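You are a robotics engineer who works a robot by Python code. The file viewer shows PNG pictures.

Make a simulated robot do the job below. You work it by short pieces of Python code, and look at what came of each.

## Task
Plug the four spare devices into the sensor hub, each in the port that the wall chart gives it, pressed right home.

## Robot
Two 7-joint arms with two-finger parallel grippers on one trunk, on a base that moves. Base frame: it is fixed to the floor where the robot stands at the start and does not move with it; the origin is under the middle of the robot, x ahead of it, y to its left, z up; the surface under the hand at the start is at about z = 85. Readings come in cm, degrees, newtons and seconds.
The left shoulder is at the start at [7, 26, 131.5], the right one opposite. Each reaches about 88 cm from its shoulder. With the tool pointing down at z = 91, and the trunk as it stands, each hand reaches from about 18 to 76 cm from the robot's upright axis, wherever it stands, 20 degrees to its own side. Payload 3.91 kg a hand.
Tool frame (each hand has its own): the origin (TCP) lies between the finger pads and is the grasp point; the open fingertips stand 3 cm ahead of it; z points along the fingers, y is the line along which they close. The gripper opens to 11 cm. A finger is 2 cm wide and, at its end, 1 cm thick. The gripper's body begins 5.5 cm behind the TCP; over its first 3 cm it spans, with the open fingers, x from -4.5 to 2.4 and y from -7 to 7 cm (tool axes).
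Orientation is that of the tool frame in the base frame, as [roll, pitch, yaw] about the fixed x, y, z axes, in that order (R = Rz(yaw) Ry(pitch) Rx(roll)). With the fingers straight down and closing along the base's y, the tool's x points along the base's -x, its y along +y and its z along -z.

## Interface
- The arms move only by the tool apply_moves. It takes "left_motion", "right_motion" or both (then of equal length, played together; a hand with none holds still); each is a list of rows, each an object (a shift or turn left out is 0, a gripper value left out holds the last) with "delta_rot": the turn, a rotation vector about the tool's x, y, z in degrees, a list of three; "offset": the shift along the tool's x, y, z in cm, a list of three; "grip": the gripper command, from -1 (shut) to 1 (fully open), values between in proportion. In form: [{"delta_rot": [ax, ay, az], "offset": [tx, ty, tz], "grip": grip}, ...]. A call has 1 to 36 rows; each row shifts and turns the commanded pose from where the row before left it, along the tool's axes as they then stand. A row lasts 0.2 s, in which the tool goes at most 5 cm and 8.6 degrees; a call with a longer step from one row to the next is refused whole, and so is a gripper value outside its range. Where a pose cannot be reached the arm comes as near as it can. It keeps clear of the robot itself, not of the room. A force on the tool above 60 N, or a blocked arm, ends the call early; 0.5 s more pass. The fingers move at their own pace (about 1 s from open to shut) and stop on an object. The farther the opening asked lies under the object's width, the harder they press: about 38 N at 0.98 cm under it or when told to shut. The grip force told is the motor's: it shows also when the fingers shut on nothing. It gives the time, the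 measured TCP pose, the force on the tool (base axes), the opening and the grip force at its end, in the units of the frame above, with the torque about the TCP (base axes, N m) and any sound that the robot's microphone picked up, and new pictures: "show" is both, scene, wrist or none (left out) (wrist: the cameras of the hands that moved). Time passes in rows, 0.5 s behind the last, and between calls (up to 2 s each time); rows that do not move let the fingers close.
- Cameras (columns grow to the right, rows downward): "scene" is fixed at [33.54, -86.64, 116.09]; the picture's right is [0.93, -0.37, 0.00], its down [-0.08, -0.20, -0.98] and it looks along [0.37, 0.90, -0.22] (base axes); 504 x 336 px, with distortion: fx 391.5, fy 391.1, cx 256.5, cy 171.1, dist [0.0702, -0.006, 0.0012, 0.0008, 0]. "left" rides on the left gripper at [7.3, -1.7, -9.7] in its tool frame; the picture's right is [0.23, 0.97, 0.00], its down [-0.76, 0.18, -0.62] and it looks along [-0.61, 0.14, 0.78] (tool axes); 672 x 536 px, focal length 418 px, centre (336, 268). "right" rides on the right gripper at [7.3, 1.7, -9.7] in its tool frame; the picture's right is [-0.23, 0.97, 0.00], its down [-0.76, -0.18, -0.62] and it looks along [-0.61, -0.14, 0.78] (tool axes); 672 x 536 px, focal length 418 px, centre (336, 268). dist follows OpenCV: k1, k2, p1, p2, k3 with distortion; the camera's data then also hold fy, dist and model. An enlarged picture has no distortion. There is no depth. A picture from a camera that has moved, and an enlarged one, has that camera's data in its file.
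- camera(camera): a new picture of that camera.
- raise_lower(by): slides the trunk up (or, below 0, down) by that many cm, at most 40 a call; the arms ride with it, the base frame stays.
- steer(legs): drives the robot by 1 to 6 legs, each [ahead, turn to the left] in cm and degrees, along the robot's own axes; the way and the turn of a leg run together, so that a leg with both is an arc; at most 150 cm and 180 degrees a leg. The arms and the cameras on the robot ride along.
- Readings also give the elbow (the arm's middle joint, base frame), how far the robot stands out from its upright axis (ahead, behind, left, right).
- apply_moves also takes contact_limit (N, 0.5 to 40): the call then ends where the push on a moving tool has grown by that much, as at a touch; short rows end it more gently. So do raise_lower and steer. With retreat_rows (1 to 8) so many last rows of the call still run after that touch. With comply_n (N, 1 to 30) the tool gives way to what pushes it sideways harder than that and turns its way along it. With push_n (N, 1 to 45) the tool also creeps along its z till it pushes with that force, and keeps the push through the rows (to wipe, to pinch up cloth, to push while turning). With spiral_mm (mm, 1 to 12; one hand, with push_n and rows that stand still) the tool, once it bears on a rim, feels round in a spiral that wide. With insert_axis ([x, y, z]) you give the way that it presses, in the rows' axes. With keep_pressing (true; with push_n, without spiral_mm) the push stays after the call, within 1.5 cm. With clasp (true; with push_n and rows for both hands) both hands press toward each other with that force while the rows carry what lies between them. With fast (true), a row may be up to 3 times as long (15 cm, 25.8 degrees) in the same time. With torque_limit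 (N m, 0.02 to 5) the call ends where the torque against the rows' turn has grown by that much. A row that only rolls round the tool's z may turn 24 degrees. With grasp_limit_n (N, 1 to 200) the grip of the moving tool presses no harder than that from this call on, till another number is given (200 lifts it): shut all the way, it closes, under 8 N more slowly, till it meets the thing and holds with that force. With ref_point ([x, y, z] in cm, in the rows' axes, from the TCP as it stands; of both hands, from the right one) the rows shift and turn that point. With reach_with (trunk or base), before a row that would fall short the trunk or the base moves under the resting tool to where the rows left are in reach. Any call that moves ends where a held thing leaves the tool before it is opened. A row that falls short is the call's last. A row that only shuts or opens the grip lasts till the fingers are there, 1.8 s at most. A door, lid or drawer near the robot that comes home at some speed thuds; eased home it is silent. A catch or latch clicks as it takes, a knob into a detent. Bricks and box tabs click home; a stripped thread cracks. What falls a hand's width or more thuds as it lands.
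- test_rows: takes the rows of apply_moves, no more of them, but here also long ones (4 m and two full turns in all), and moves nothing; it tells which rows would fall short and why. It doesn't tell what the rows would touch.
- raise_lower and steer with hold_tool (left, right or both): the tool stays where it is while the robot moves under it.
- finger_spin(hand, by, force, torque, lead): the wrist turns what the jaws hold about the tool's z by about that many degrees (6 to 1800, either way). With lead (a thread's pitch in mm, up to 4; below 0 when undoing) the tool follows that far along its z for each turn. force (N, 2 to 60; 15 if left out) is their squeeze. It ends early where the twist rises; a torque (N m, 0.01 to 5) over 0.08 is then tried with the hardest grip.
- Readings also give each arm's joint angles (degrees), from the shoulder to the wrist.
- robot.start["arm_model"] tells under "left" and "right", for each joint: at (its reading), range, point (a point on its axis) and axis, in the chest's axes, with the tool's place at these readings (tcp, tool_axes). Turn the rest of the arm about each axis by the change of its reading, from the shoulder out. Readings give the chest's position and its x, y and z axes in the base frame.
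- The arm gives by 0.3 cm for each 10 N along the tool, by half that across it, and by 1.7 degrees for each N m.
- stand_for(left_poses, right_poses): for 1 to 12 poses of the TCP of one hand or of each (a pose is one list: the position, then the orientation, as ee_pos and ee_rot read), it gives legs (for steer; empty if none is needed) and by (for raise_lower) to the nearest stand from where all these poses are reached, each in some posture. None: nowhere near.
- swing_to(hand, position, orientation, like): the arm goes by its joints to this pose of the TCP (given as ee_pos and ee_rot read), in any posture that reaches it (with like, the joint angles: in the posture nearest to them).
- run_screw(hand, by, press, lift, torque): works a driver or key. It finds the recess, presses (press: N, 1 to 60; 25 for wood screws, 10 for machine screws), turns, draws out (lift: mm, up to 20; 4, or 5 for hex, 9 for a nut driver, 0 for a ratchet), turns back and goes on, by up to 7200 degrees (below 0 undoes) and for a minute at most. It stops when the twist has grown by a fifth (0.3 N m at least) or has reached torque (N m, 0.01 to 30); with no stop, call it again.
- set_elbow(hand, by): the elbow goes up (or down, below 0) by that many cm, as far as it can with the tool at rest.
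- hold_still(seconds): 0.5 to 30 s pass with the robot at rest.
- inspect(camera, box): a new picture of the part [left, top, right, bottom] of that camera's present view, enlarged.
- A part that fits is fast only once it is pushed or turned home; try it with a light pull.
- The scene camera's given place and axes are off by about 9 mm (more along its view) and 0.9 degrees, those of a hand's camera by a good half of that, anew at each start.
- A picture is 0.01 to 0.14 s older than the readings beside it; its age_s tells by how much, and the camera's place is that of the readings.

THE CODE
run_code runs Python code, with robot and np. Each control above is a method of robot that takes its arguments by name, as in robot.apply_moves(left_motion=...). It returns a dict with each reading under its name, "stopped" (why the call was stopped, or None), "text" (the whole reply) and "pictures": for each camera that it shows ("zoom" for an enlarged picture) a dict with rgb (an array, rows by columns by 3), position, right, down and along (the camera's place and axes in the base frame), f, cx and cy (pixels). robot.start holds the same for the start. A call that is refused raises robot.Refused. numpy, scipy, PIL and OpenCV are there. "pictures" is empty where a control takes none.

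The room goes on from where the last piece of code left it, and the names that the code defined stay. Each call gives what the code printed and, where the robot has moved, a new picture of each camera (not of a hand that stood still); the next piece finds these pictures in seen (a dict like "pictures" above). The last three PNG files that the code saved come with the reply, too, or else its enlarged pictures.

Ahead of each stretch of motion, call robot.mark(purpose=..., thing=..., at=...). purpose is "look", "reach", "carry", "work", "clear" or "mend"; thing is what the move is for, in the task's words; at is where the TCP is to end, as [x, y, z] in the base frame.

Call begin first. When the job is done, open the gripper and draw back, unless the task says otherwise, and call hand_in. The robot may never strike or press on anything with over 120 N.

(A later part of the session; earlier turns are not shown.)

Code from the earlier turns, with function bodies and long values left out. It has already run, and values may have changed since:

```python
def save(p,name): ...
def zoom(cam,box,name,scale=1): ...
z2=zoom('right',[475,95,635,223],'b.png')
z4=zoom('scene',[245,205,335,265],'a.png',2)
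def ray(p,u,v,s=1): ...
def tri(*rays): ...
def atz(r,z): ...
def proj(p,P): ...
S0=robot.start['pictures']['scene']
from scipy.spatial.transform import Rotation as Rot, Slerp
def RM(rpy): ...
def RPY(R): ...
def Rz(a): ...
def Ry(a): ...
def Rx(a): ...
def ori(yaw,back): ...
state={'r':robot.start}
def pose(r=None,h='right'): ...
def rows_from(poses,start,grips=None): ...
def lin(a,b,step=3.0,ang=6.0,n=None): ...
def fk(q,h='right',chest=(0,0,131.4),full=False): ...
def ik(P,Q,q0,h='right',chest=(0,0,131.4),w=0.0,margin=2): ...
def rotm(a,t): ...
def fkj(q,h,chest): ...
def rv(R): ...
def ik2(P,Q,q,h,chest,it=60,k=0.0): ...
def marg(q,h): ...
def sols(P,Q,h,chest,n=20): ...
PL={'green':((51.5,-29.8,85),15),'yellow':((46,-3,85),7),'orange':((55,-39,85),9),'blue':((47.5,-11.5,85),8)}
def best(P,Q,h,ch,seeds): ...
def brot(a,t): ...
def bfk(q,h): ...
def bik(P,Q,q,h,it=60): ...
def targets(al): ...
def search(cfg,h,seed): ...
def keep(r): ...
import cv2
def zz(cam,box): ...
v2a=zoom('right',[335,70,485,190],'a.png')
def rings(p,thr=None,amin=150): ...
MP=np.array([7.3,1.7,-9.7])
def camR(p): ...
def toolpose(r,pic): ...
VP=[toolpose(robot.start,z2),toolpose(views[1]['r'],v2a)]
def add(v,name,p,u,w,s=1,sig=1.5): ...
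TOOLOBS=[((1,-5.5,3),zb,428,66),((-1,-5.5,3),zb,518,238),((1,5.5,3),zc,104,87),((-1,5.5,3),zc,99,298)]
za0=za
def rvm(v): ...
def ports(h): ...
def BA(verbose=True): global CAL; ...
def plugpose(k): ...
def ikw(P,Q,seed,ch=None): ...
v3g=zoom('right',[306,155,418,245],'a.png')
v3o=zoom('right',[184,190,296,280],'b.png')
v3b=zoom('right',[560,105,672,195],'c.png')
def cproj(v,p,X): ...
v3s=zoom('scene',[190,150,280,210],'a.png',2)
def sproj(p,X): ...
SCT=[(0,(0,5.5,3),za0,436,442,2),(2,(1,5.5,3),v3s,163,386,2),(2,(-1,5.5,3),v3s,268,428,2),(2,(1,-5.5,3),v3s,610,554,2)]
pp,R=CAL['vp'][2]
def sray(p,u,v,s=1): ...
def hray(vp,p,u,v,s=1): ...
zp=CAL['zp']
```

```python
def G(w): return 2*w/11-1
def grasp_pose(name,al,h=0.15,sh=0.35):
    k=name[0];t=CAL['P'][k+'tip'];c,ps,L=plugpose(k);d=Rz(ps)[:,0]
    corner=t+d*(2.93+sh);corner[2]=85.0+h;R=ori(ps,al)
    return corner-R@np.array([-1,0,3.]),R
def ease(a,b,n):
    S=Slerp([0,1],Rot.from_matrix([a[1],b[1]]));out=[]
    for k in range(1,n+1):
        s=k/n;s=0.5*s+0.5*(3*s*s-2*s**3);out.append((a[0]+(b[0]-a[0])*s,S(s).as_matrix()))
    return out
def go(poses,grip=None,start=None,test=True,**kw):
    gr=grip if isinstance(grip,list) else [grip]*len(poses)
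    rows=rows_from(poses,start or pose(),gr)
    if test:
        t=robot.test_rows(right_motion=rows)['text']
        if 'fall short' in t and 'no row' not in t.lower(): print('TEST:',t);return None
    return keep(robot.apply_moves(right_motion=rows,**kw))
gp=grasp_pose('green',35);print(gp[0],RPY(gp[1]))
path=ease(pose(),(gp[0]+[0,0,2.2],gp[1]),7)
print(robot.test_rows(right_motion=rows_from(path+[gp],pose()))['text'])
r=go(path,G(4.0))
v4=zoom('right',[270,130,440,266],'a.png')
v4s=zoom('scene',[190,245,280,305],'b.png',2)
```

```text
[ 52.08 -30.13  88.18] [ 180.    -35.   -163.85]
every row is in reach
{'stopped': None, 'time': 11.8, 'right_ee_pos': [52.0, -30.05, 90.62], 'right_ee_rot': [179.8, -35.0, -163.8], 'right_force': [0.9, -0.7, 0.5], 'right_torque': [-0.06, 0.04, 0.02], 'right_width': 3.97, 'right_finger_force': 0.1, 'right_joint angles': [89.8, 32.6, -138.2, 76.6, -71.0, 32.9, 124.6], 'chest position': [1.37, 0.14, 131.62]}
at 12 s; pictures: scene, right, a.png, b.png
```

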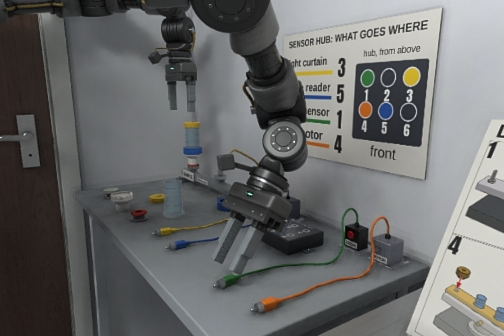

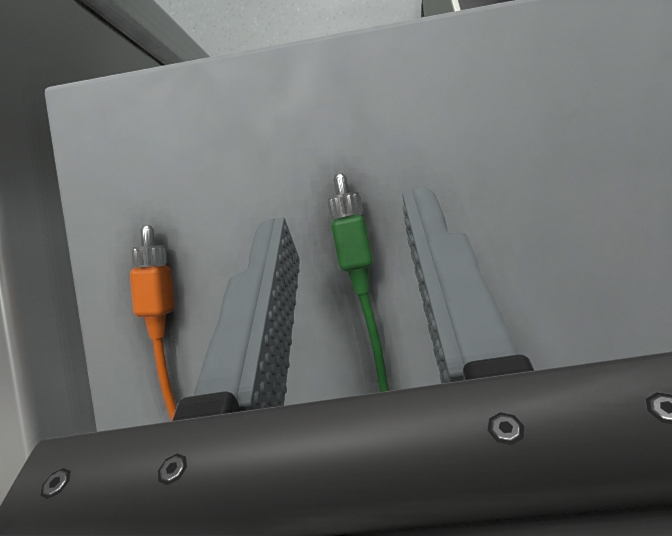

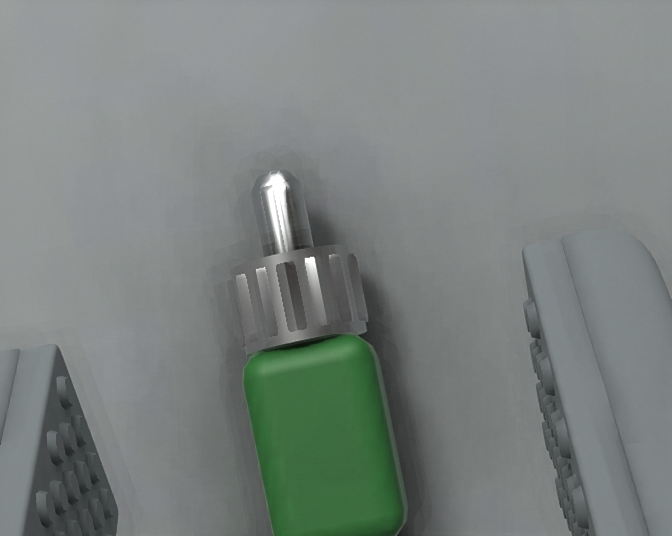

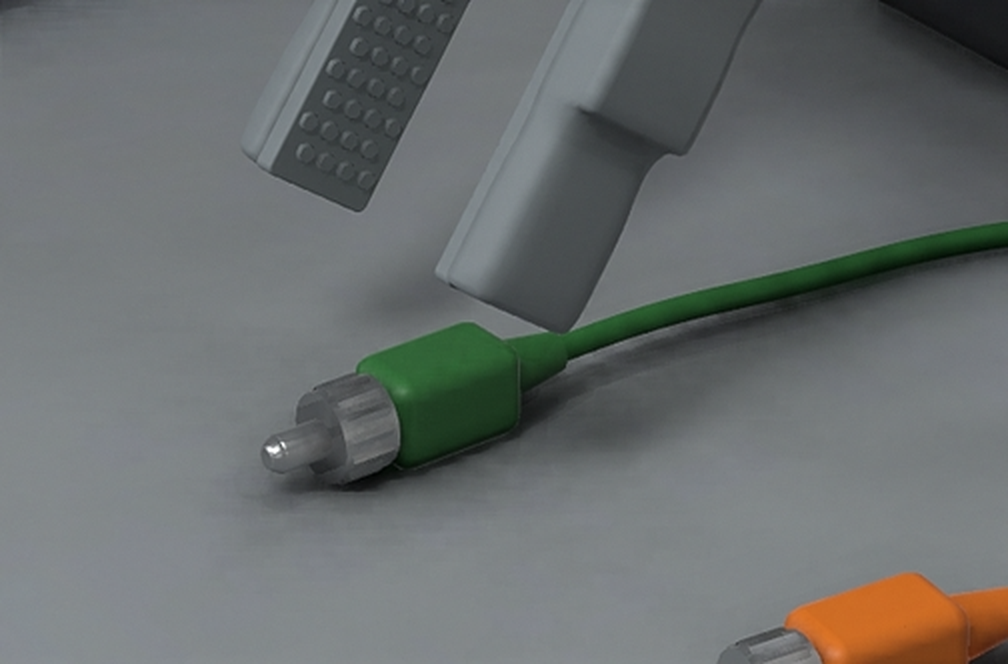

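```python
VP.append(toolpose(state['r'],v4));W=seen['right']
add(3,'gtip',v4,275,169,sig=3);add(3,'gboot',W,363,294,sig=1.2);add(3,'otip',W,147.5,225,sig=1.2);add(3,'oboot',W,157.5,338,sig=1.2)
w=state['r']['right_width']/2
SCT+=[(3,(1,w,3),v4s,270,173,2),(3,(-1,w,3),v4s,362,214,2),(3,(1,-w,3),v4s,433,274,2)]
TOOLOBS+=[((1,-w,3),v4,56,342),((1,w,3),v4,521,246),((-1,-w,3),v4,120,508)]
s=BA()
pp,R=CAL['vp'][3];print(pp,VP[3][0],pose()[0])
for v,t,p,u,w_,s_ in SCT:
    a,B=CAL['vp'][v];print(t,sproj(p,a+B@np.array(t))*2,u,w_)
for t,p,u,w_ in TOOLOBS:
    q=CAL['mr'].T@(np.array(t)-CAL['mp']);print(t,q[:2]/q[2]*p['f']+[p['cx'],p['cy']],u,w_)
gp=grasp_pose('green',35);print(gp[0],RPY(gp[1]))
print('hub corner bottom',tri(sray(z4,484,556,2),hray(CAL['vp'][0],z2,48,231),hray(CAL['vp'][1],v2a,50,141)))
```

```text
cost 16.0 n 150 max 2.3 0
handeye [ 0.7  -0.26  0.21  0.03 -0.07  0.04] scene [-0.6   1.17 -0.07  0.43  0.47  0.28]
hub [ 67.49 -17.97  87.88  11.98   3.99   3.6 ] sd [0.1  0.12 0.12 0.22 0.02 0.02] zp 85.7 0.09
p1 [ 68.7  -14.03  87.88]; p2 [ 69.44 -17.55  87.88]; p3 [ 70.19 -21.08  87.88]; p4 [ 64.79 -14.86  87.88]; p5 [ 65.54 -18.38  87.88]; p6 [ 66.28 -21.91  87.88]; bboot [ 48.78 -12.71  85.7 ]; btip [ 43.83 -13.48  85.7 ]; gboot [ 52.94 -29.87  85.7 ]; gtip [ 48.09 -31.29  85.71]; oboot [ 55.96 -38.86  85.69]; otip [ 50.96 -39.61  85.69]; screw [ 69.   -24.2   85.47]; yboot [47.45 -4.39 85.7 ]; ytip [42.42 -4.99 85.7 ]; 
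[ 51.98 -30.03  90.6 ] [ 52.   -30.01  90.59] [ 52.   -30.05  90.62]
(0, 5.5, 3) [436.03 440.96] 436 442
(1, 5.5, 3) [163.62 385.44] 163 386
(-1, 5.5, 3) [268.58 428.38] 268 428
(1, -5.5, 3) [607.09 552.61] 610 554
(1, 1.985, 3) [272.9  172.16] 270 173
(-1, 1.985, 3) [369.71 214.33] 362 214
(1, -1.985, 3) [430.23 270.66] 433 274
(1, -5.5, 3) [427.73  61.69] 428 66
(-1, -5.5, 3) [522.   236.88] 518 238
(1, 5.5, 3) [99.42 82.96] 104 87
(-1, 5.5, 3) [ 94.16 299.19] 99 298
(1, -1.985, 3) [ 62.84 337.  ] 56 342
(1, 1.985, 3) [511.97 244.91] 521 246
(-1, -1.985, 3) [125.89 512.93] 120 508
[ 52.1  -30.12  88.18] [-180.    -35.   -163.73]
hub corner bottom (array([ 64.53, -24.42,  85.05]), [0.015247693349266428, 0.05552909965520834, 0.04791902036269984])
at 12 s; pictures: none, as the robot has not moved
```

```python
gp=grasp_pose('green',35,h=0.18)
r=go(lin(pose(),gp,n=4),None,contact_limit=5)
if r and not r['stopped']:
    r=keep(robot.apply_moves(right_motion=[{'grip':-1}]))
    g1=zoom('right',[270,130,440,266],'a.png');g1s=zoom('scene',[190,245,280,305],'b.png',2)
```

```text
{'stopped': None, 'time': 13.1, 'right_ee_pos': [52.38, -30.06, 88.24], 'right_ee_rot': [179.8, -34.8, -163.7], 'right_force': [0.6, -0.5, -0.3], 'right_torque': [0.0, -0.01, 0.0], 'right_width': 3.97, 'right_finger_force': 0.2, 'right_joint angles': [86.4, 31.1, -138.5, 72.1, -69.5, 33.1, 123.1], 'chest position': [1.38, 0.12, 131.62]}
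{'stopped': None, 'time': 13.9, 'right_ee_pos': [52.34, -30.05, 88.21], 'right_ee_rot': [-179.6, -35.3, -164.0], 'right_force': [0.1, 0.2, 0.1], 'right_torque': [0.0, -0.02, -0.03], 'right_width': 1.27, 'right_finger_force': 38.2, 'right_joint angles': [86.2, 30.7, -138.6, 71.8, -69.8, 33.3, 123.2], 'chest position': [1.36, 0.11, 131.62]}
at 14 s; pictures: scene, right, a.png, b.png
```

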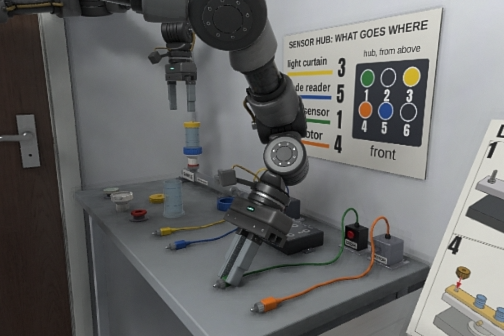

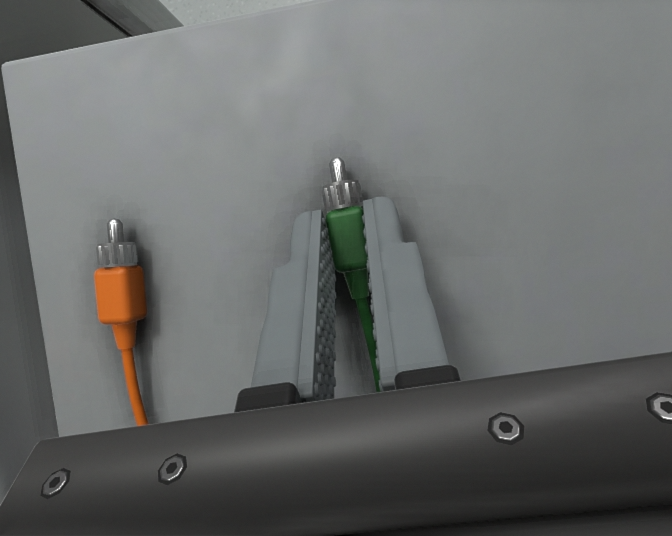

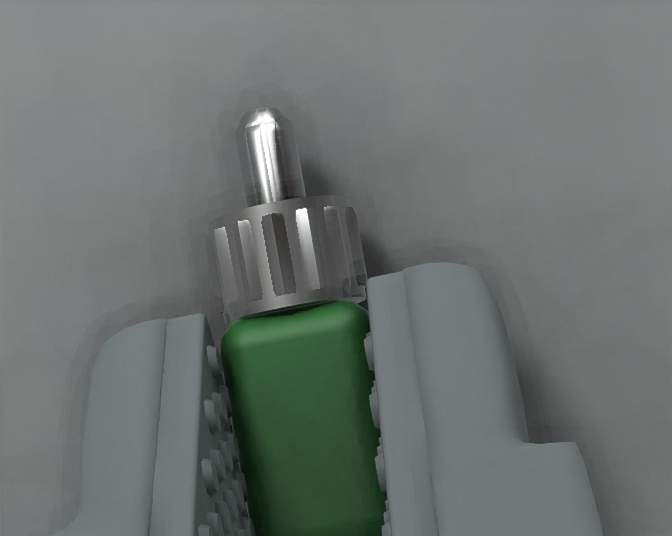

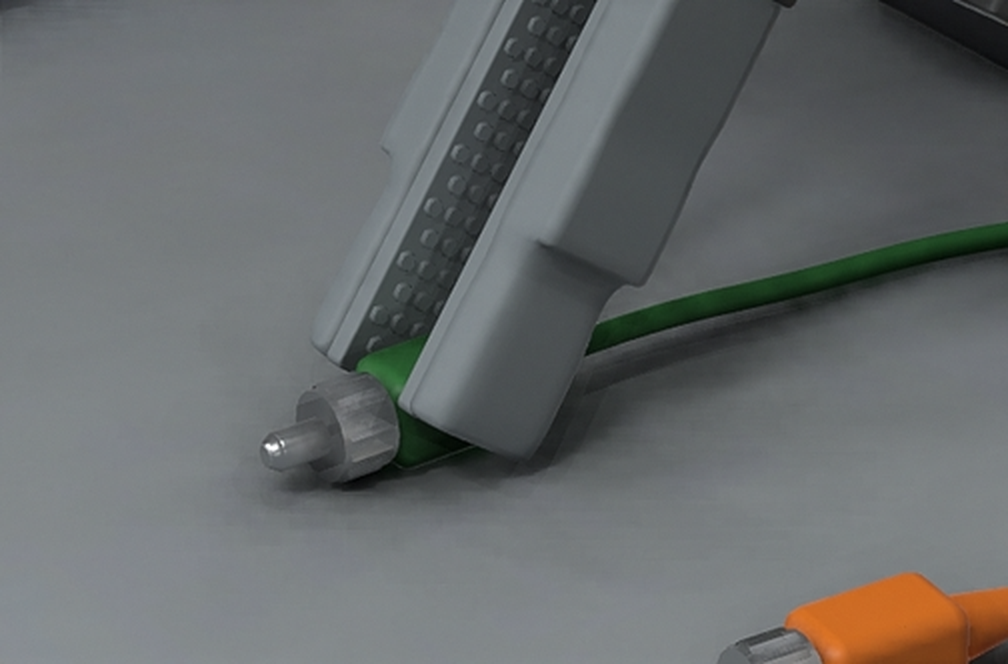

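```python
def bez(P,s):
    P=[np.array(p,float) for p in P]
    while len(P)>1: P=[a+(b-a)*s for a,b in zip(P,P[1:])]
    return P[0]
def sm(s): s=np.clip(s,0,1);return s*s*(3-2*s)
def tip_tool(pic,u,v):
    vp=toolpose(state['r'],pic);T=atz(hray(vp,pic,u,v),85.7);return vp[1].T@(T-vp[0]),vp
tt,vp=tip_tool(g1,262,106);print('tip tool',tt)
ax_t=vp[1].T@(-Rz(plugpose('g')[1])[:,0]);print('axis',ax_t)
HY=12.0
def carry_path(tt,port,al,hover=1.5,n=20,yaw=HY,c1=(0,0,12),c2=(-6,0,11),r0=0.08,r1=0.95):
    p,R=pose();Re=ori(yaw,al-90);ct=tt-3*np.array([np.cos(np.radians(al)),0,np.sin(np.radians(al))])
    a=p+R@ct;b=CAL['P'][port]+[0,0,hover+3]
    S=Slerp([0,1],Rot.from_matrix([R,Re]));out=[]
    for k in range(1,n+1):
        s=k/n;s2=0.4*s+0.6*sm(s);u=np.clip((s-r0)/(r1-r0),0,1);Q=S(0.5*u+0.5*sm(u)).as_matrix()
        out.append((bez([a,a+c1,b+c2,b],s2)-Q@ct,Q))
    return out
tt[1]=0
path=carry_path(tt,'p1',35)
for p,R in path[::3]: print(p,p+R@tt)
robot.mark(purpose='carry',thing='dish sensor plug (green) to port 1',at=[float(x) for x in path[-1][0]])
r=go(path)
if r:
    h1=zoom('right',[260,100,430,236],'a.png');h1s=zoom('scene',[245,190,335,250],'b.png',2)
```

```text
tip tool [2.07 0.06 4.46]
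axis [ 0.82 -0.    0.58]
[ 52.36 -30.02  89.08] [ 48.27 -31.23  86.63]
[ 52.63 -29.25  93.08] [ 48.93 -30.33  90.03]
[ 54.06 -26.61  97.51] [ 51.3  -27.42  93.53]
[ 56.91 -22.36 100.35] [ 55.54 -22.8   95.65]
[ 60.49 -18.09 100.37] [ 60.68 -18.12  95.46]
[ 63.72 -15.39  97.8 ] [ 65.27 -15.08  93.15]
[ 65.84 -14.57  94.4 ] [ 68.25 -14.06  90.15]
{'stopped': None, 'time': 18.3, 'right_ee_pos': [66.1, -14.81, 93.63], 'right_ee_rot': [179.8, 55.4, -168.1], 'right_force': [0.7, 0.5, 0.1], 'right_torque': [-0.02, 0.02, -0.03], 'right_width': 1.27, 'right_finger_force': 37.9, 'right_joint angles': [76.9, 45.9, -124.5, 107.8, 7.9, -58.9, 107.3], 'chest position': [1.23, 0.16, 131.44]}
at 18 s; pictures: scene, right, a.png, b.png
```

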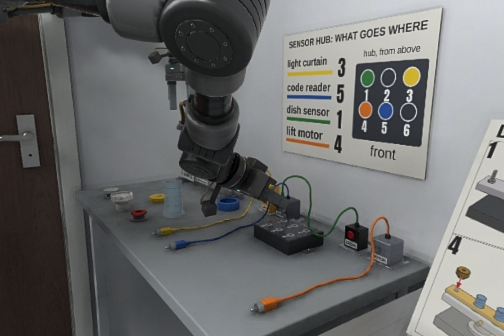

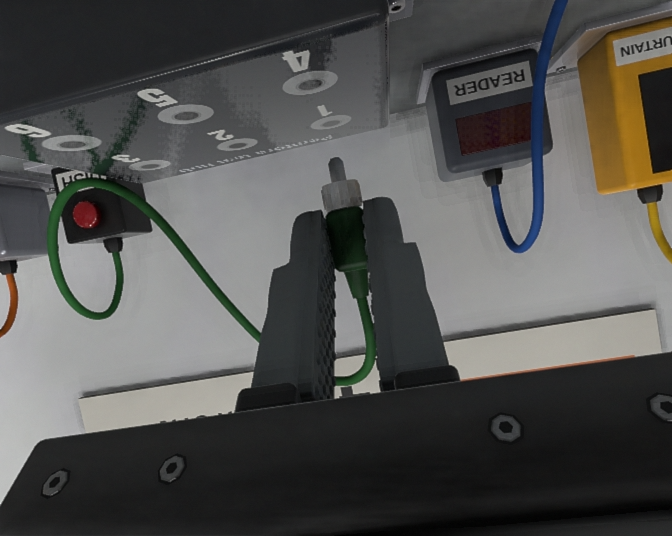

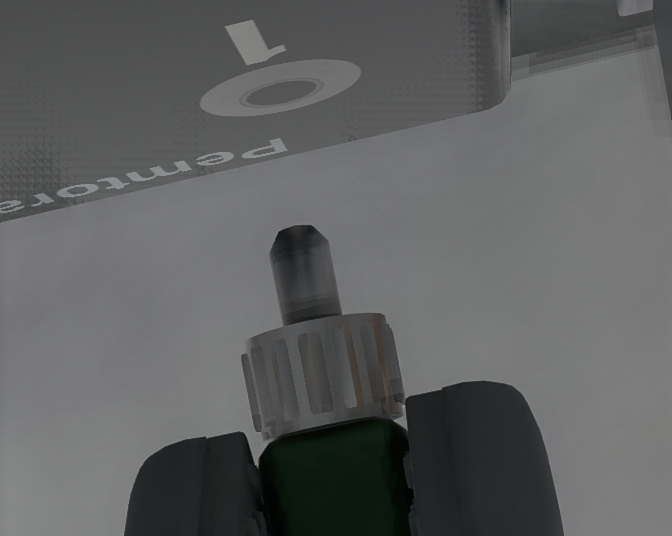

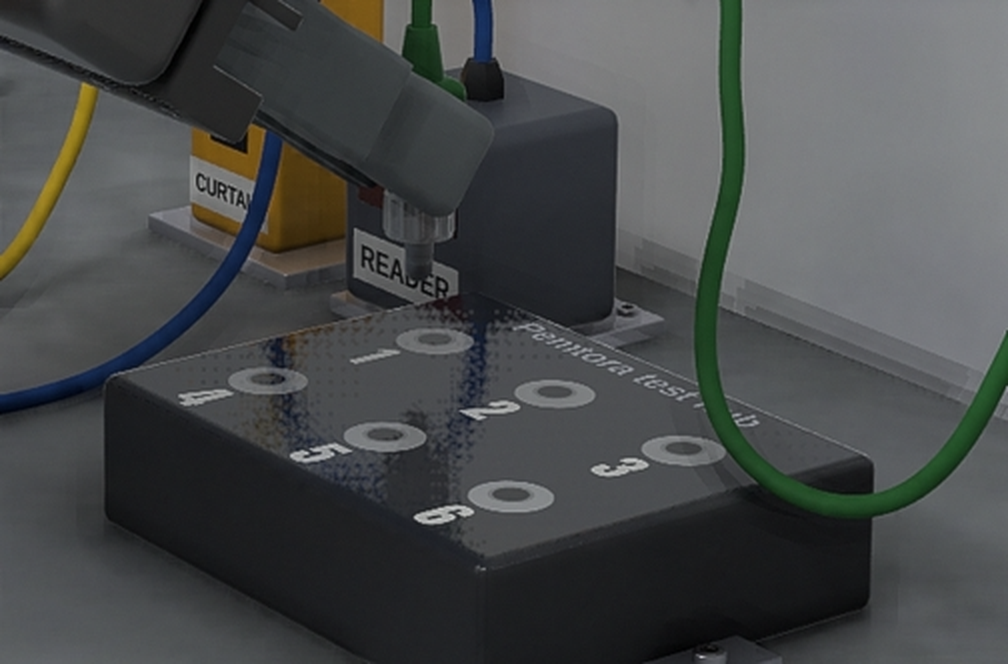

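```python
W=seen['right'];VP.append(toolpose(state['r'],h1));k=len(VP)-1
add(k,'p1',h1,281,88,sig=2)
for n,uv in dict(p4=(309.5,82.5),p5=(185.5,115),p6=(71,144),p2=(237,145),p3=(151,165)).items(): add(k,n,W,*uv,sig=1.2)
s=BA()
vp=CAL['vp'][k];print(vp[0],pose()[0])
T,e=tri(hray(vp,h1,297,225),sray(h1s,420,281,2));print('tip',T,e,'tool',vp[1].T@(T-vp[0]))
B,e=tri(hray(vp,W,361.5,297),sray(h1s,421,25,2));print('boot',B,e,'axis',(B-T)/np.linalg.norm(B-T),np.linalg.norm(B-T))
Pp,e=tri(hray(vp,h1,281,88),sray(h1s,434,341,2));print('port',Pp,e,CAL['P']['p1'])
print('belly',tri(hray(vp,W,88,183),sray(h1s,850,505,2)))
```

```text
cost 18.6 n 168 max 2.5 0
handeye [ 0.76 -0.24  0.19 -0.13 -0.1   0.08] scene [-0.68  1.13 -0.16  0.56  0.53  0.16]
hub [ 67.55 -17.98  87.97  12.     4.     3.59] sd [0.08 0.06 0.07 0.18 0.02 0.01] zp 85.72 0.07
p1 [ 68.76 -14.05  87.97]; p2 [ 69.5  -17.56  87.97]; p3 [ 70.25 -21.08  87.97]; p4 [ 64.84 -14.88  87.97]; p5 [ 65.59 -18.39  87.97]; p6 [ 66.34 -21.91  87.97]; bboot [ 48.84 -12.69  85.73]; btip [ 43.88 -13.46  85.72]; gboot [ 52.99 -29.87  85.73]; gtip [ 48.13 -31.28  85.74]; oboot [ 56.01 -38.87  85.72]; otip [ 51.   -39.62  85.71]; screw [ 69.06 -24.21  85.55]; yboot [47.52 -4.33 85.72]; ytip [42.49 -4.97 85.72]; 
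[ 65.93 -14.74  93.53] [ 66.1  -14.81  93.63]
tip [ 68.37 -14.19  89.28] [0.011820164077850087, 0.011820164077858896] tool [2.09 0.02 4.46]
boot [ 68.31 -14.2   94.35] [0.015622702937558363, 0.015622702937583787] axis [-0.01 -0.    1.  ] 5.069291376837289
port [ 68.75 -14.05  87.96] [0.00630100895261239, 0.006301008952624028] [ 68.76 -14.05  87.97]
belly (array([ 71.84, -24.18,  87.81]), [0.011818051016654651, 0.011818051016649546])
at 18 s; pictures: none, as the robot has not moved
```

```python
def shift(d,n=2,grip=None,**kw):
    p,R=pose();d=R.T@np.array(d,float)/n
    rows=[{'offset':[float(x) for x in d]} for i in range(n)]
    if grip is not None:
        for x in rows: x['grip']=float(grip)
    return keep(robot.apply_moves(right_motion=rows,**kw))
r=shift(Pp+[0,0,0.4]-T,2)
h2=zoom('right',[280,115,392,205],'a.png');h2s=zoom('scene',[255,195,315,235],'b.png',2)
```

```text
{'stopped': None, 'time': 19.2, 'right_ee_pos': [66.31, -14.59, 92.61], 'right_ee_rot': [179.9, 55.4, -168.0], 'right_force': [-0.1, -0.1, -1.4], 'right_torque': [0.0, -0.02, -0.02], 'right_width': 1.27, 'right_finger_force': 37.5, 'right_joint angles': [75.9, 45.0, -124.5, 105.9, 8.9, -58.1, 106.9], 'chest position': [1.22, 0.18, 131.44]}
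at 19 s; pictures: scene, right, a.png, b.png
```

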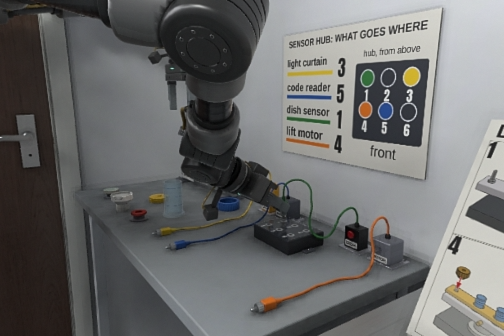

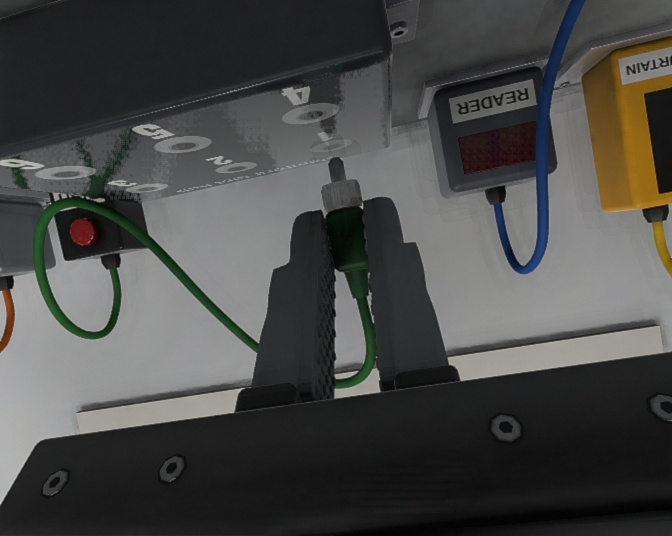

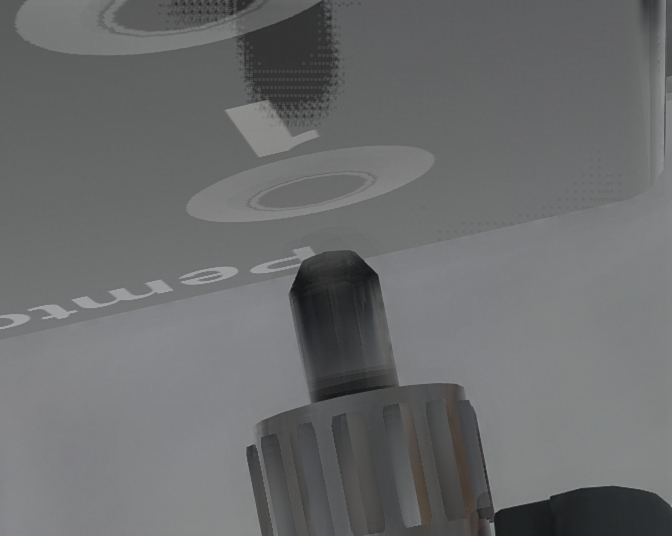

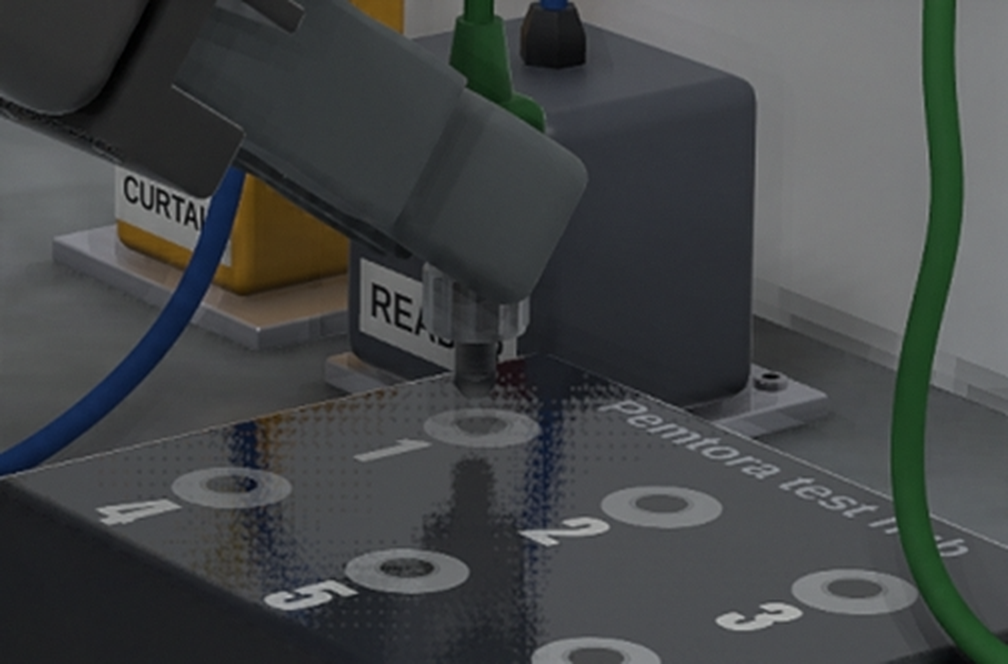

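```python
def offs(hz,hs,tip_h,port_h,tip_s,port_s):
    vp=toolpose(state['r'],hz)
    T,e1=tri(hray(vp,hz,*tip_h),sray(hs,*tip_s,2));Pp,e2=tri(hray(vp,hz,*port_h),sray(hs,*port_s,2))
    print('tip',T,'port',Pp,'d',Pp-T,np.round(e1+e2,2));return Pp-T
d=offs(h2,h2s,(327,251),(312,185),(474,396),(482,428))
robot.mark(purpose='work',thing='dish sensor plug (green): press home in port 1',at=[float(x) for x in pose()[0]+d-[0,0,1.0]])
r=shift([d[0],d[1],d[2]-0.3],3,contact_limit=4)
print(r['text'])
h3=zoom('right',[280,115,392,205],'a.png');h3s=zoom('scene',[255,195,315,235],'b.png',2)
```

```text
tip [ 68.66 -14.03  88.39] port [ 68.78 -14.03  87.96] d [ 0.12 -0.   -0.43] [0.01 0.01 0.02 0.02]
{'stopped': "stopped in row 3 (right hand): the force on the tool changed by as much as was asked; the commanded pose now lies on the row's line, as far along as the tool got", 'time': 20.4, 'right_ee_pos': [66.46, -14.57, 92.17], 'right_ee_rot': [179.9, 55.2, -168.0], 'right_force': [0.2, 0.4, -0.4], 'right_torque': [0.0, -0.02, 0.02], 'right_width': 1.27, 'right_finger_force': 38.1, 'right_joint angles': [75.2, 44.8, -124.4, 105.1, 9.4, -57.6, 106.6], 'chest position': [1.22, 0.17, 131.44]}
time: 20.4
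left_ee_pos: [57.13, 30.02, 112.33]
left_ee_rot: [180.0, 0.0, -166.8]
left_force: [0.6, 0.1, 0.5]
left_torque: [0.03, -0.03, 0.0]
left_width: 11.02
left_finger_force: 0.0
left_joint angles: [104.8, 14.0, -105.2, 71.5, -83.7, 17.2, 146.5]
left_elbow: [36.4, 41.52, 140.4]
right_ee_pos: [66.46, -14.57, 92.17]
right_ee_rot: [179.9, 55.2, -168.0]
right_force: [0.2, 0.4, -0.4]
right_torque: [0.0, -0.02, 0.02]
right_width: 1.27
right_finger_force: 38.1
right_joint angles: [75.2, 44.8, -124.4, 105.1, 9.4, -57.6, 106.6]
right_elbow: [46.39, -41.39, 122.43]
right joints allow a turn about the tool's z of: [180.0, -300.0]
trunk travel left (down, up): [-82.5, 11.5]
robot x, y, heading: [1.61, 0.68, 13.2]
stands out: [66.5, 28.4, 40.1, 59.1]
chest position: [1.22, 0.17, 131.44]
chest axes: [[0.9737, 0.228, -0.0002], [-0.228, 0.9737, 0.0001], [0.0003, -0.0001, 1.0]]
stops so far: 1
stopped in row 3 (right hand): the force on the tool changed by as much as was asked; the commanded pose now lies on the row's line, as far along as the tool got
at 20 s; pictures: scene, right, a.png, b.png
```

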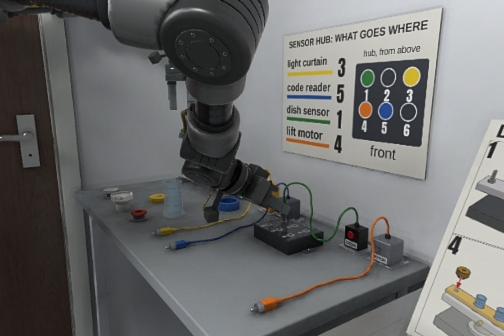

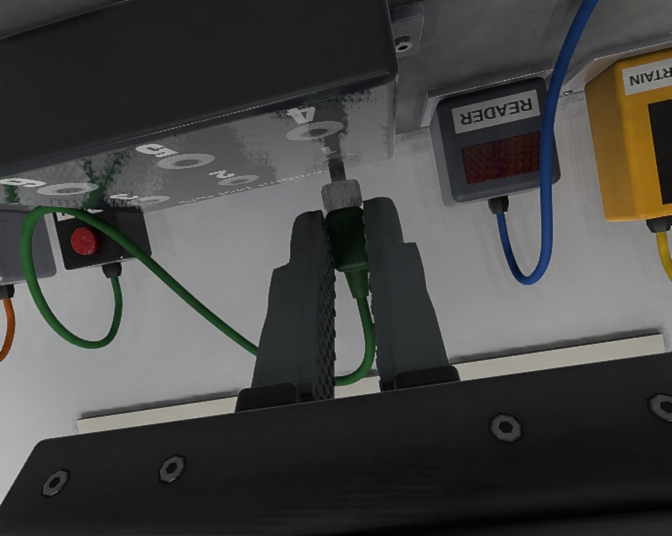

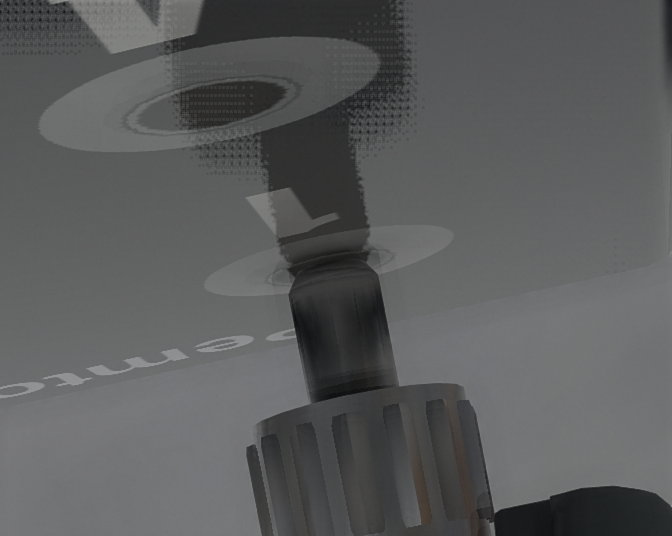

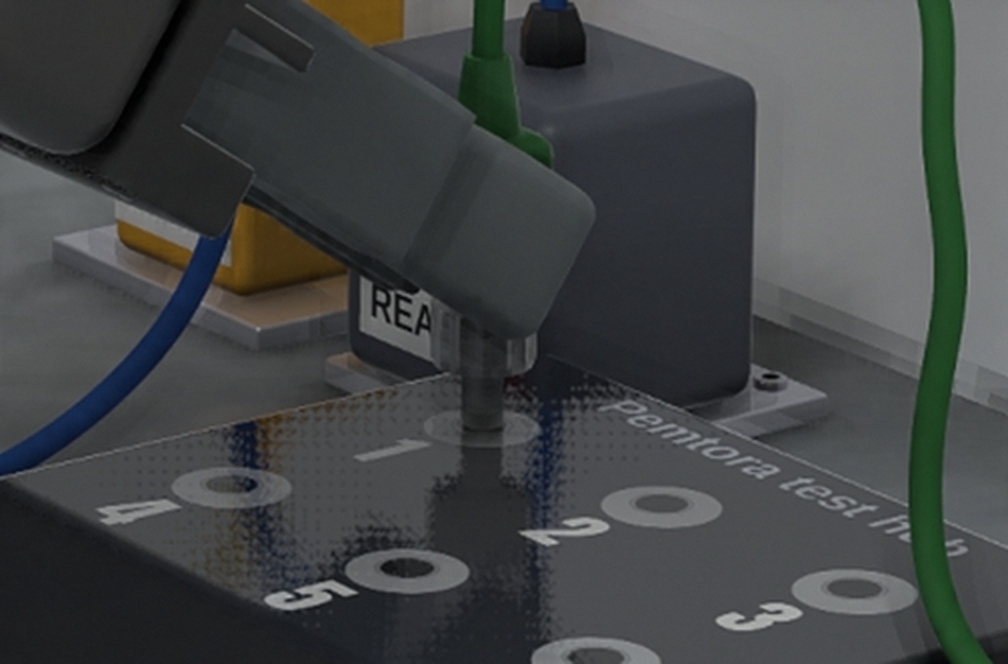

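```python
def press(n=20,spiral=2,rows=6):
    p,R=pose();ax=[float(x) for x in R.T@np.array([0,0,-1.])]
    kw=dict(spiral_mm=spiral) if spiral else {}
    r=keep(robot.apply_moves(right_motion=[{'offset':[0,0,0]} for i in range(rows)],push_n=n,insert_axis=ax,**kw))
    print([l for l in r['text'].split('\n') if not l.startswith(('left','right_','chest','robot x','stands','trunk'))]);return r
r=press()
h4=zoom('right',[280,140,392,230],'a.png');h4s=zoom('scene',[255,195,315,235],'b.png',2)
```

```text
{'stopped': 'stopped in row 6 (right hand): it sank and bears again, or is held from two sides; the commanded pose is now the measured one', 'time': 24.0, 'right_ee_pos': [66.26, -14.69, 91.18], 'right_ee_rot': [179.8, 59.0, -168.4], 'right_force': [-1.9, 1.5, 2.3], 'right_torque': [0.06, 0.08, 0.05], 'right_width': 1.27, 'right_finger_force': 38.6, 'right_joint angles': [72.9, 42.9, -129.1, 103.0, 24.9, -58.7, 97.8], 'chest position': [1.4, 0.2, 131.4]}
['time: 24.0', "right joints allow a turn about the tool's z of: [180.0, -280.0]", 'the right tool went since the first touch: [-0.2, -0.03, -0.79]', 'heard: snap', 'stops so far: 1', 'stopped in row 6 (right hand): it sank and bears again, or is held from two sides; the commanded pose is now the measured one']
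at 24 s; pictures: scene, right, a.png, b.png
```

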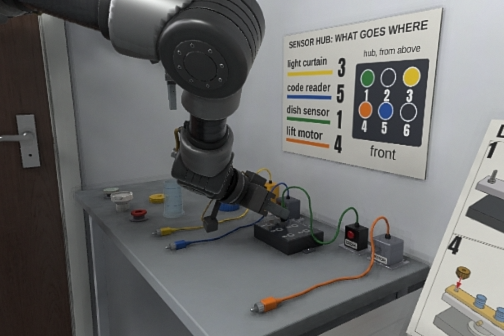

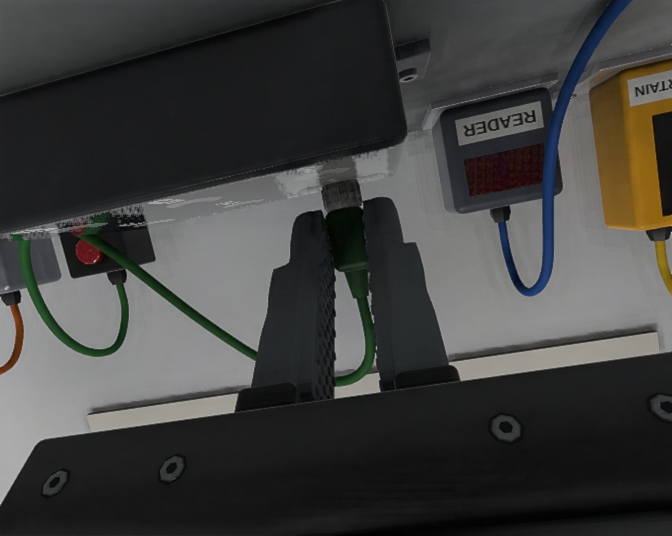

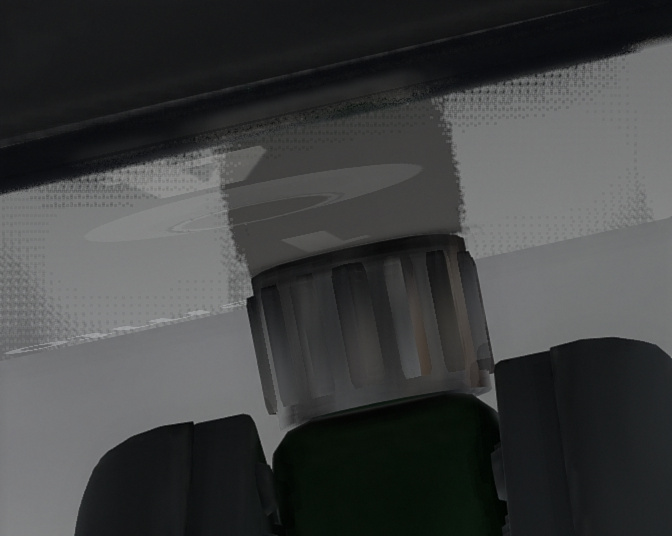

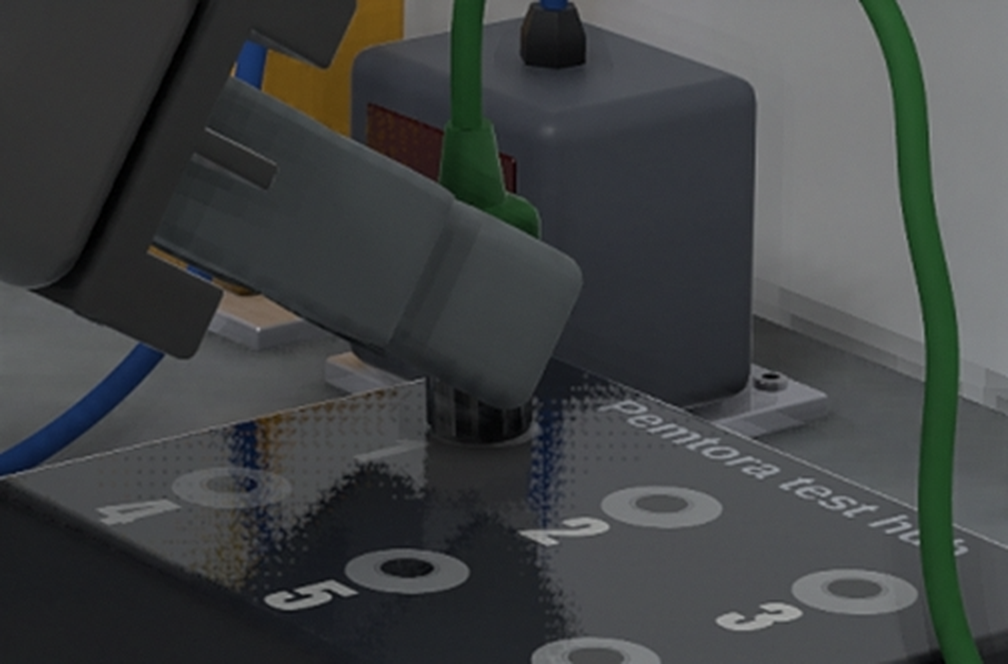

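```python
p,R=pose();tt=np.array([2.09,0.02,4.46]);ax_t=np.array([0.819,0,0.574])
piv=tt-1.0*ax_t;C=p+R@piv;print('collar face',C,'tip',p+R@tt)
Rn=ori(HY,-55);tgt=(C+[0.03,0,-0.25]-Rn@piv,Rn)
r=go(lin((p,R),tgt,n=3)+[tgt,tgt],contact_limit=18,test=False);print(r['text'].split('\n')[-4:])
p,R=pose();print('collar face',p+R@piv)
h4s=zoom('scene',[255,195,315,235],'b.png',2)
```

```text
collar face [ 68.87 -14.12  88.09] tip [ 68.94 -14.1   87.09]
{'stopped': None, 'time': 25.1, 'right_ee_pos': [66.43, -14.52, 91.33], 'right_ee_rot': [-179.9, 55.4, -168.3], 'right_force': [-3.2, -0.1, 6.2], 'right_torque': [0.0, -0.06, -0.03], 'right_width': 1.27, 'right_finger_force': 38.5, 'right_joint angles': [71.3, 45.1, -120.2, 103.6, 10.4, -57.5, 103.1], 'chest position': [1.38, 0.22, 131.36]}
['stands out: [66.4, 28.4, 40.1, 59.0]', 'chest position: [1.38, 0.22, 131.36]', 'chest axes: [[0.9736, 0.2281, 0.0007], [-0.2281, 0.9736, -0.0003], [-0.0008, 0.0001, 1.0]]', 'stops so far: 1']
collar face [ 68.85 -14.    88.08]
at 25 s; pictures: scene, right, b.png
```

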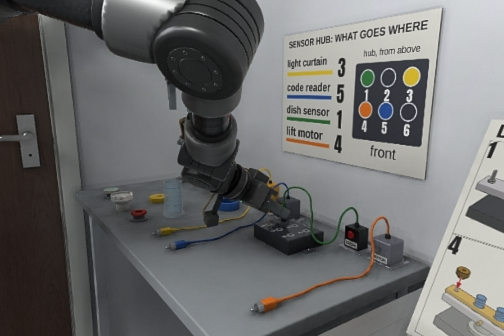

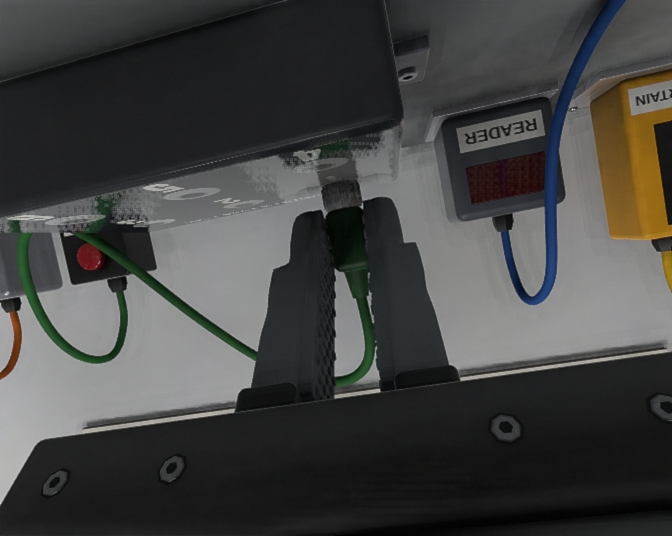

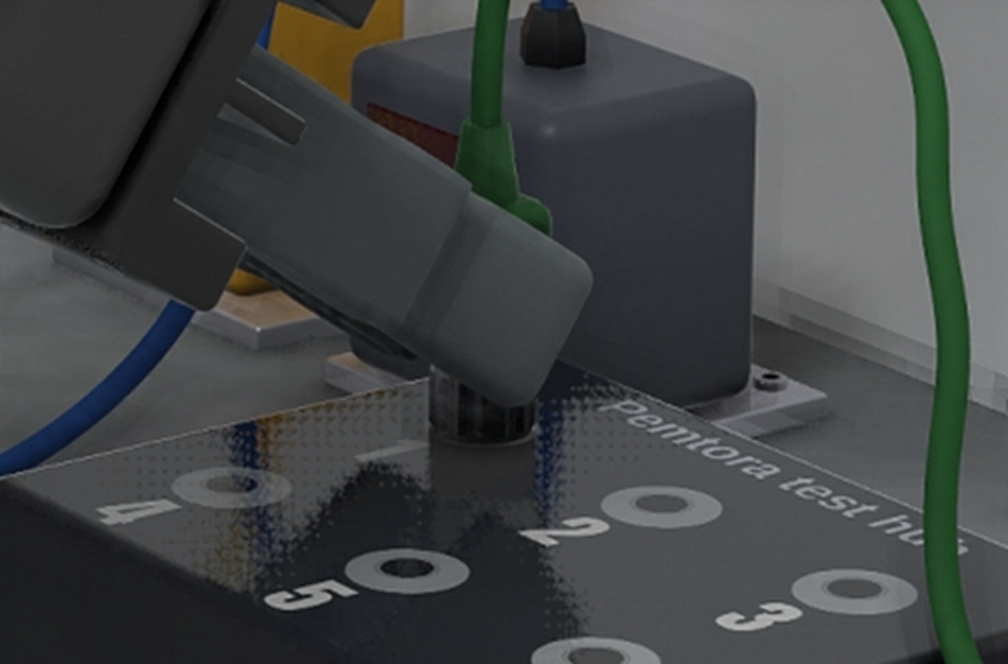

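```python
h5=zoom('right',[290,140,402,230],'a.png')
def pull(dz):
    p,R=pose();d=R.T@np.array([0,0,dz])/2
    rows=[{'offset':[float(x) for x in d]}]*2+[{'offset':[0,0,0]}]*2
    return keep(robot.apply_moves(right_motion=rows))
r=pull(0.3)
h6=zoom('right',[290,140,402,230],'b.png')
```

```text
{'stopped': None, 'time': 26.0, 'right_ee_pos': [66.45, -14.51, 91.34], 'right_ee_rot': [-179.5, 55.0, -168.1], 'right_force': [-2.0, -1.0, 1.0], 'right_torque': [0.02, 0.04, -0.05], 'right_width': 1.27, 'right_finger_force': 38.2, 'right_joint angles': [71.3, 45.2, -119.6, 103.8, 9.0, -57.6, 103.7], 'chest position': [1.44, 0.19, 131.35]}
at 26 s; pictures: scene, a.png, b.png
```

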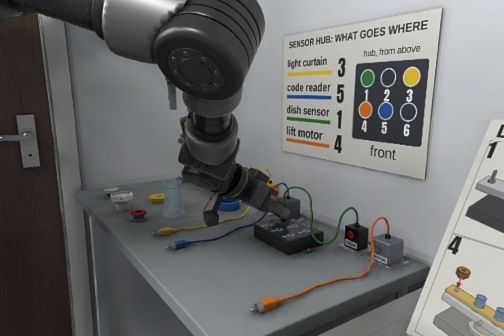

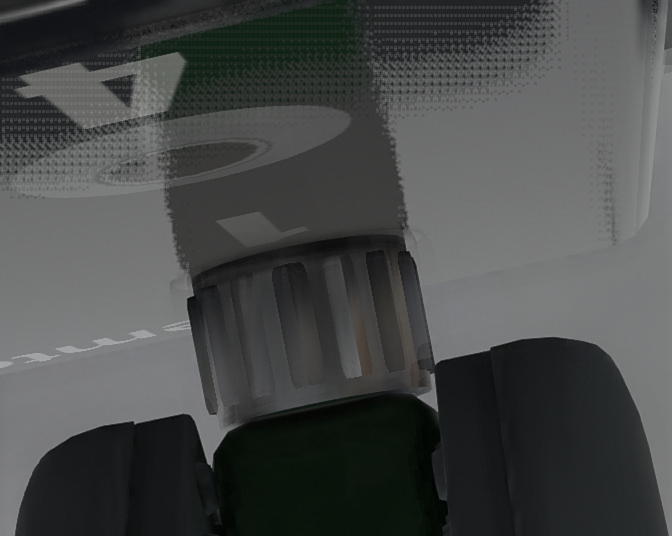

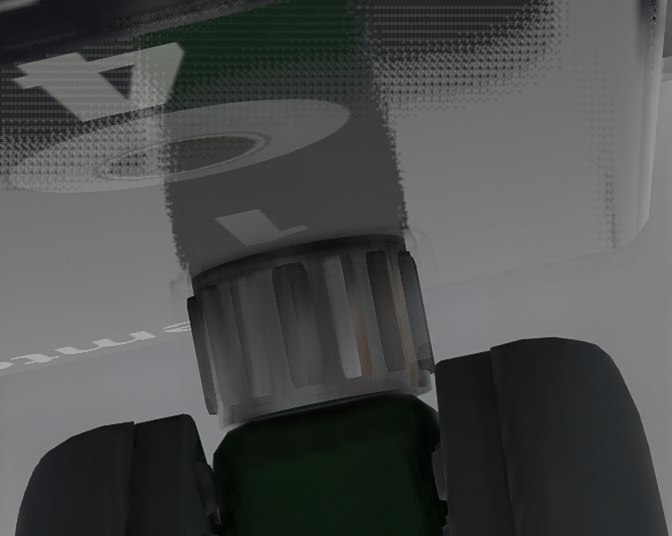

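```python
r=pull(0.25);print(r['text'].split('\n')[-3:])
h6=zoom('right',[290,140,402,230],'b.png')
```

```text
{'stopped': None, 'time': 26.9, 'right_ee_pos': [66.47, -14.52, 91.36], 'right_ee_rot': [-179.9, 54.7, -168.2], 'right_force': [-1.6, 0.5, -5.1], 'right_torque': [0.05, 0.19, 0.02], 'right_width': 1.27, 'right_finger_force': 38.2, 'right_joint angles': [71.4, 45.4, -119.3, 103.9, 8.2, -57.3, 104.1], 'chest position': [1.37, 0.23, 131.38]}
['chest position: [1.37, 0.23, 131.38]', 'chest axes: [[0.9736, 0.2282, -0.0004], [-0.2282, 0.9736, 0.0002], [0.0004, -0.0001, 1.0]]', 'stops so far: 1']
at 27 s; pictures: scene, b.png
```

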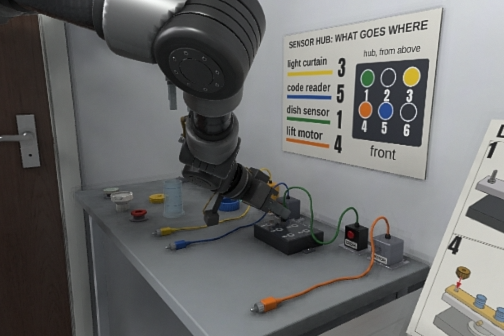

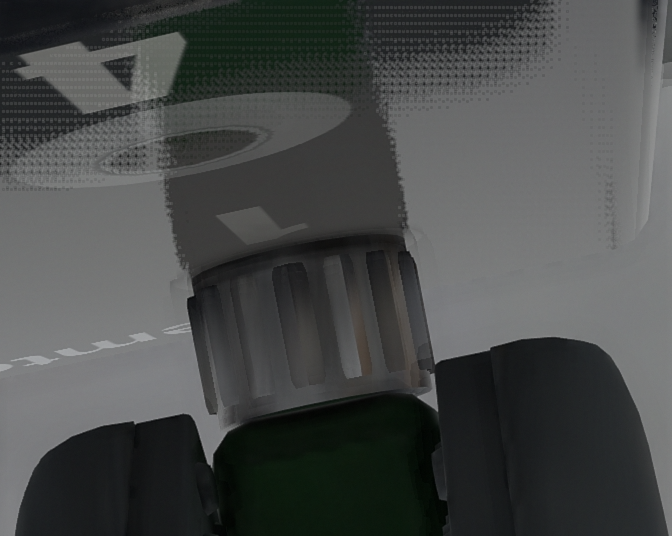

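```python
def s0ray(u,v):
    K=np.array([[S0['f'],0,S0['cx']],[0,S0['fy'],S0['cy']],[0,0,1]]);x,y=cv2.undistortPoints(np.array([[[u,v]]],float),K,np.array(S0['dist']))[0,0]
    d=CAL['sr']@np.array([x,y,1]);return CAL['sp'],d/np.linalg.norm(d)
print('tube',atz(s0ray(174,213),85),'red',atz(s0ray(139,217),85))
def leave_path(name,al,hover=2.2,n=19,up=10):
    p,R=pose();g,Rg=grasp_pose(name,al);b=g+[0,0,hover]
    back=-R[:,2]
    first=[(p+[0,0,-0.2],R),(p+[0,0,-0.2],R)]
    a=p+back*3.0
    mid=[(p+back*1.0,R),(a,R)]
    S=Slerp([0,1],Rot.from_matrix([R,Rg]));out=[]
    for k in range(1,n+1):
        s=k/n;s2=0.7*s+0.3*sm(s);u=np.clip(s/0.92,0,1);Q=S(0.6*u+0.4*sm(u)).as_matrix()
        out.append((bez([a,a+back*8+[0,0,2],b+[0,0,up],b],s2),Q))
    return first+mid,out
A,B=leave_path('yellow',35)
for p,R in (A+B)[::2]: print(p,'cam',p+R@MP,'tips',p+R@[0,0,3],'wrist',p+R@[0,0,-19])
print(robot.test_rows(right_motion=rows_from(A+B+[grasp_pose('yellow',35)],pose()))['text'])
```

```text
tube [49.8   9.37 85.  ] red [41.44  9.64 85.  ]
[ 66.47 -14.52  91.16] cam [ 54.24 -15.32  90.81] tips [ 68.87 -14.02  89.43] wrist [ 51.28 -17.66 102.14]
[ 65.67 -14.69  91.94] cam [ 53.44 -15.49  91.58] tips [ 68.07 -14.19  90.2 ] wrist [ 50.49 -17.82 102.92]
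[ 63.3  -15.11  93.85] cam [ 51.07 -15.88  94.22] tips [ 65.59 -14.64  91.97] wrist [ 48.78 -18.1  105.73]
[ 61.36 -14.91  95.37] cam [ 49.32 -15.58  97.57] tips [ 63.36 -14.5   93.17] wrist [ 48.75 -17.5  109.35]
[ 58.98 -14.08  96.72] cam [ 47.53 -14.56 101.06] tips [ 60.55 -13.75  94.18] wrist [ 49.07 -16.13 112.8 ]
[ 56.32 -12.62  97.66] cam [ 45.97 -12.83 104.21] tips [ 57.35 -12.4   94.85] wrist [ 49.82 -14.04 115.45]
[ 53.61 -10.73  97.99] cam [ 44.86 -10.59 106.57] tips [ 54.03 -10.62  95.03] wrist [ 50.97 -11.47 116.8 ]
[51.12 -8.7  97.62] cam [ 44.34  -8.17 107.82] tips [50.91 -8.69 94.63] wrist [ 52.44  -8.78 116.58]
[49.07 -6.86 96.53] cam [ 44.42  -5.93 107.83] tips [48.28 -6.94 93.64] wrist [ 54.08  -6.35 114.85]
[47.64 -5.47 94.8 ] cam [ 45.01  -4.18 106.71] tips [46.36 -5.62 92.09] wrist [ 55.73  -4.5  111.97]
[46.86 -4.67 92.65] cam [ 45.91  -3.09 104.77] tips [45.22 -4.88 90.15] wrist [ 57.25  -3.37 108.51]
[46.64 -4.44 90.38] cam [ 46.01  -2.81 102.51] tips [44.93 -4.66 87.92] wrist [ 57.45  -3.08 105.94]
every row is in reach
at 27 s; pictures: scene
```

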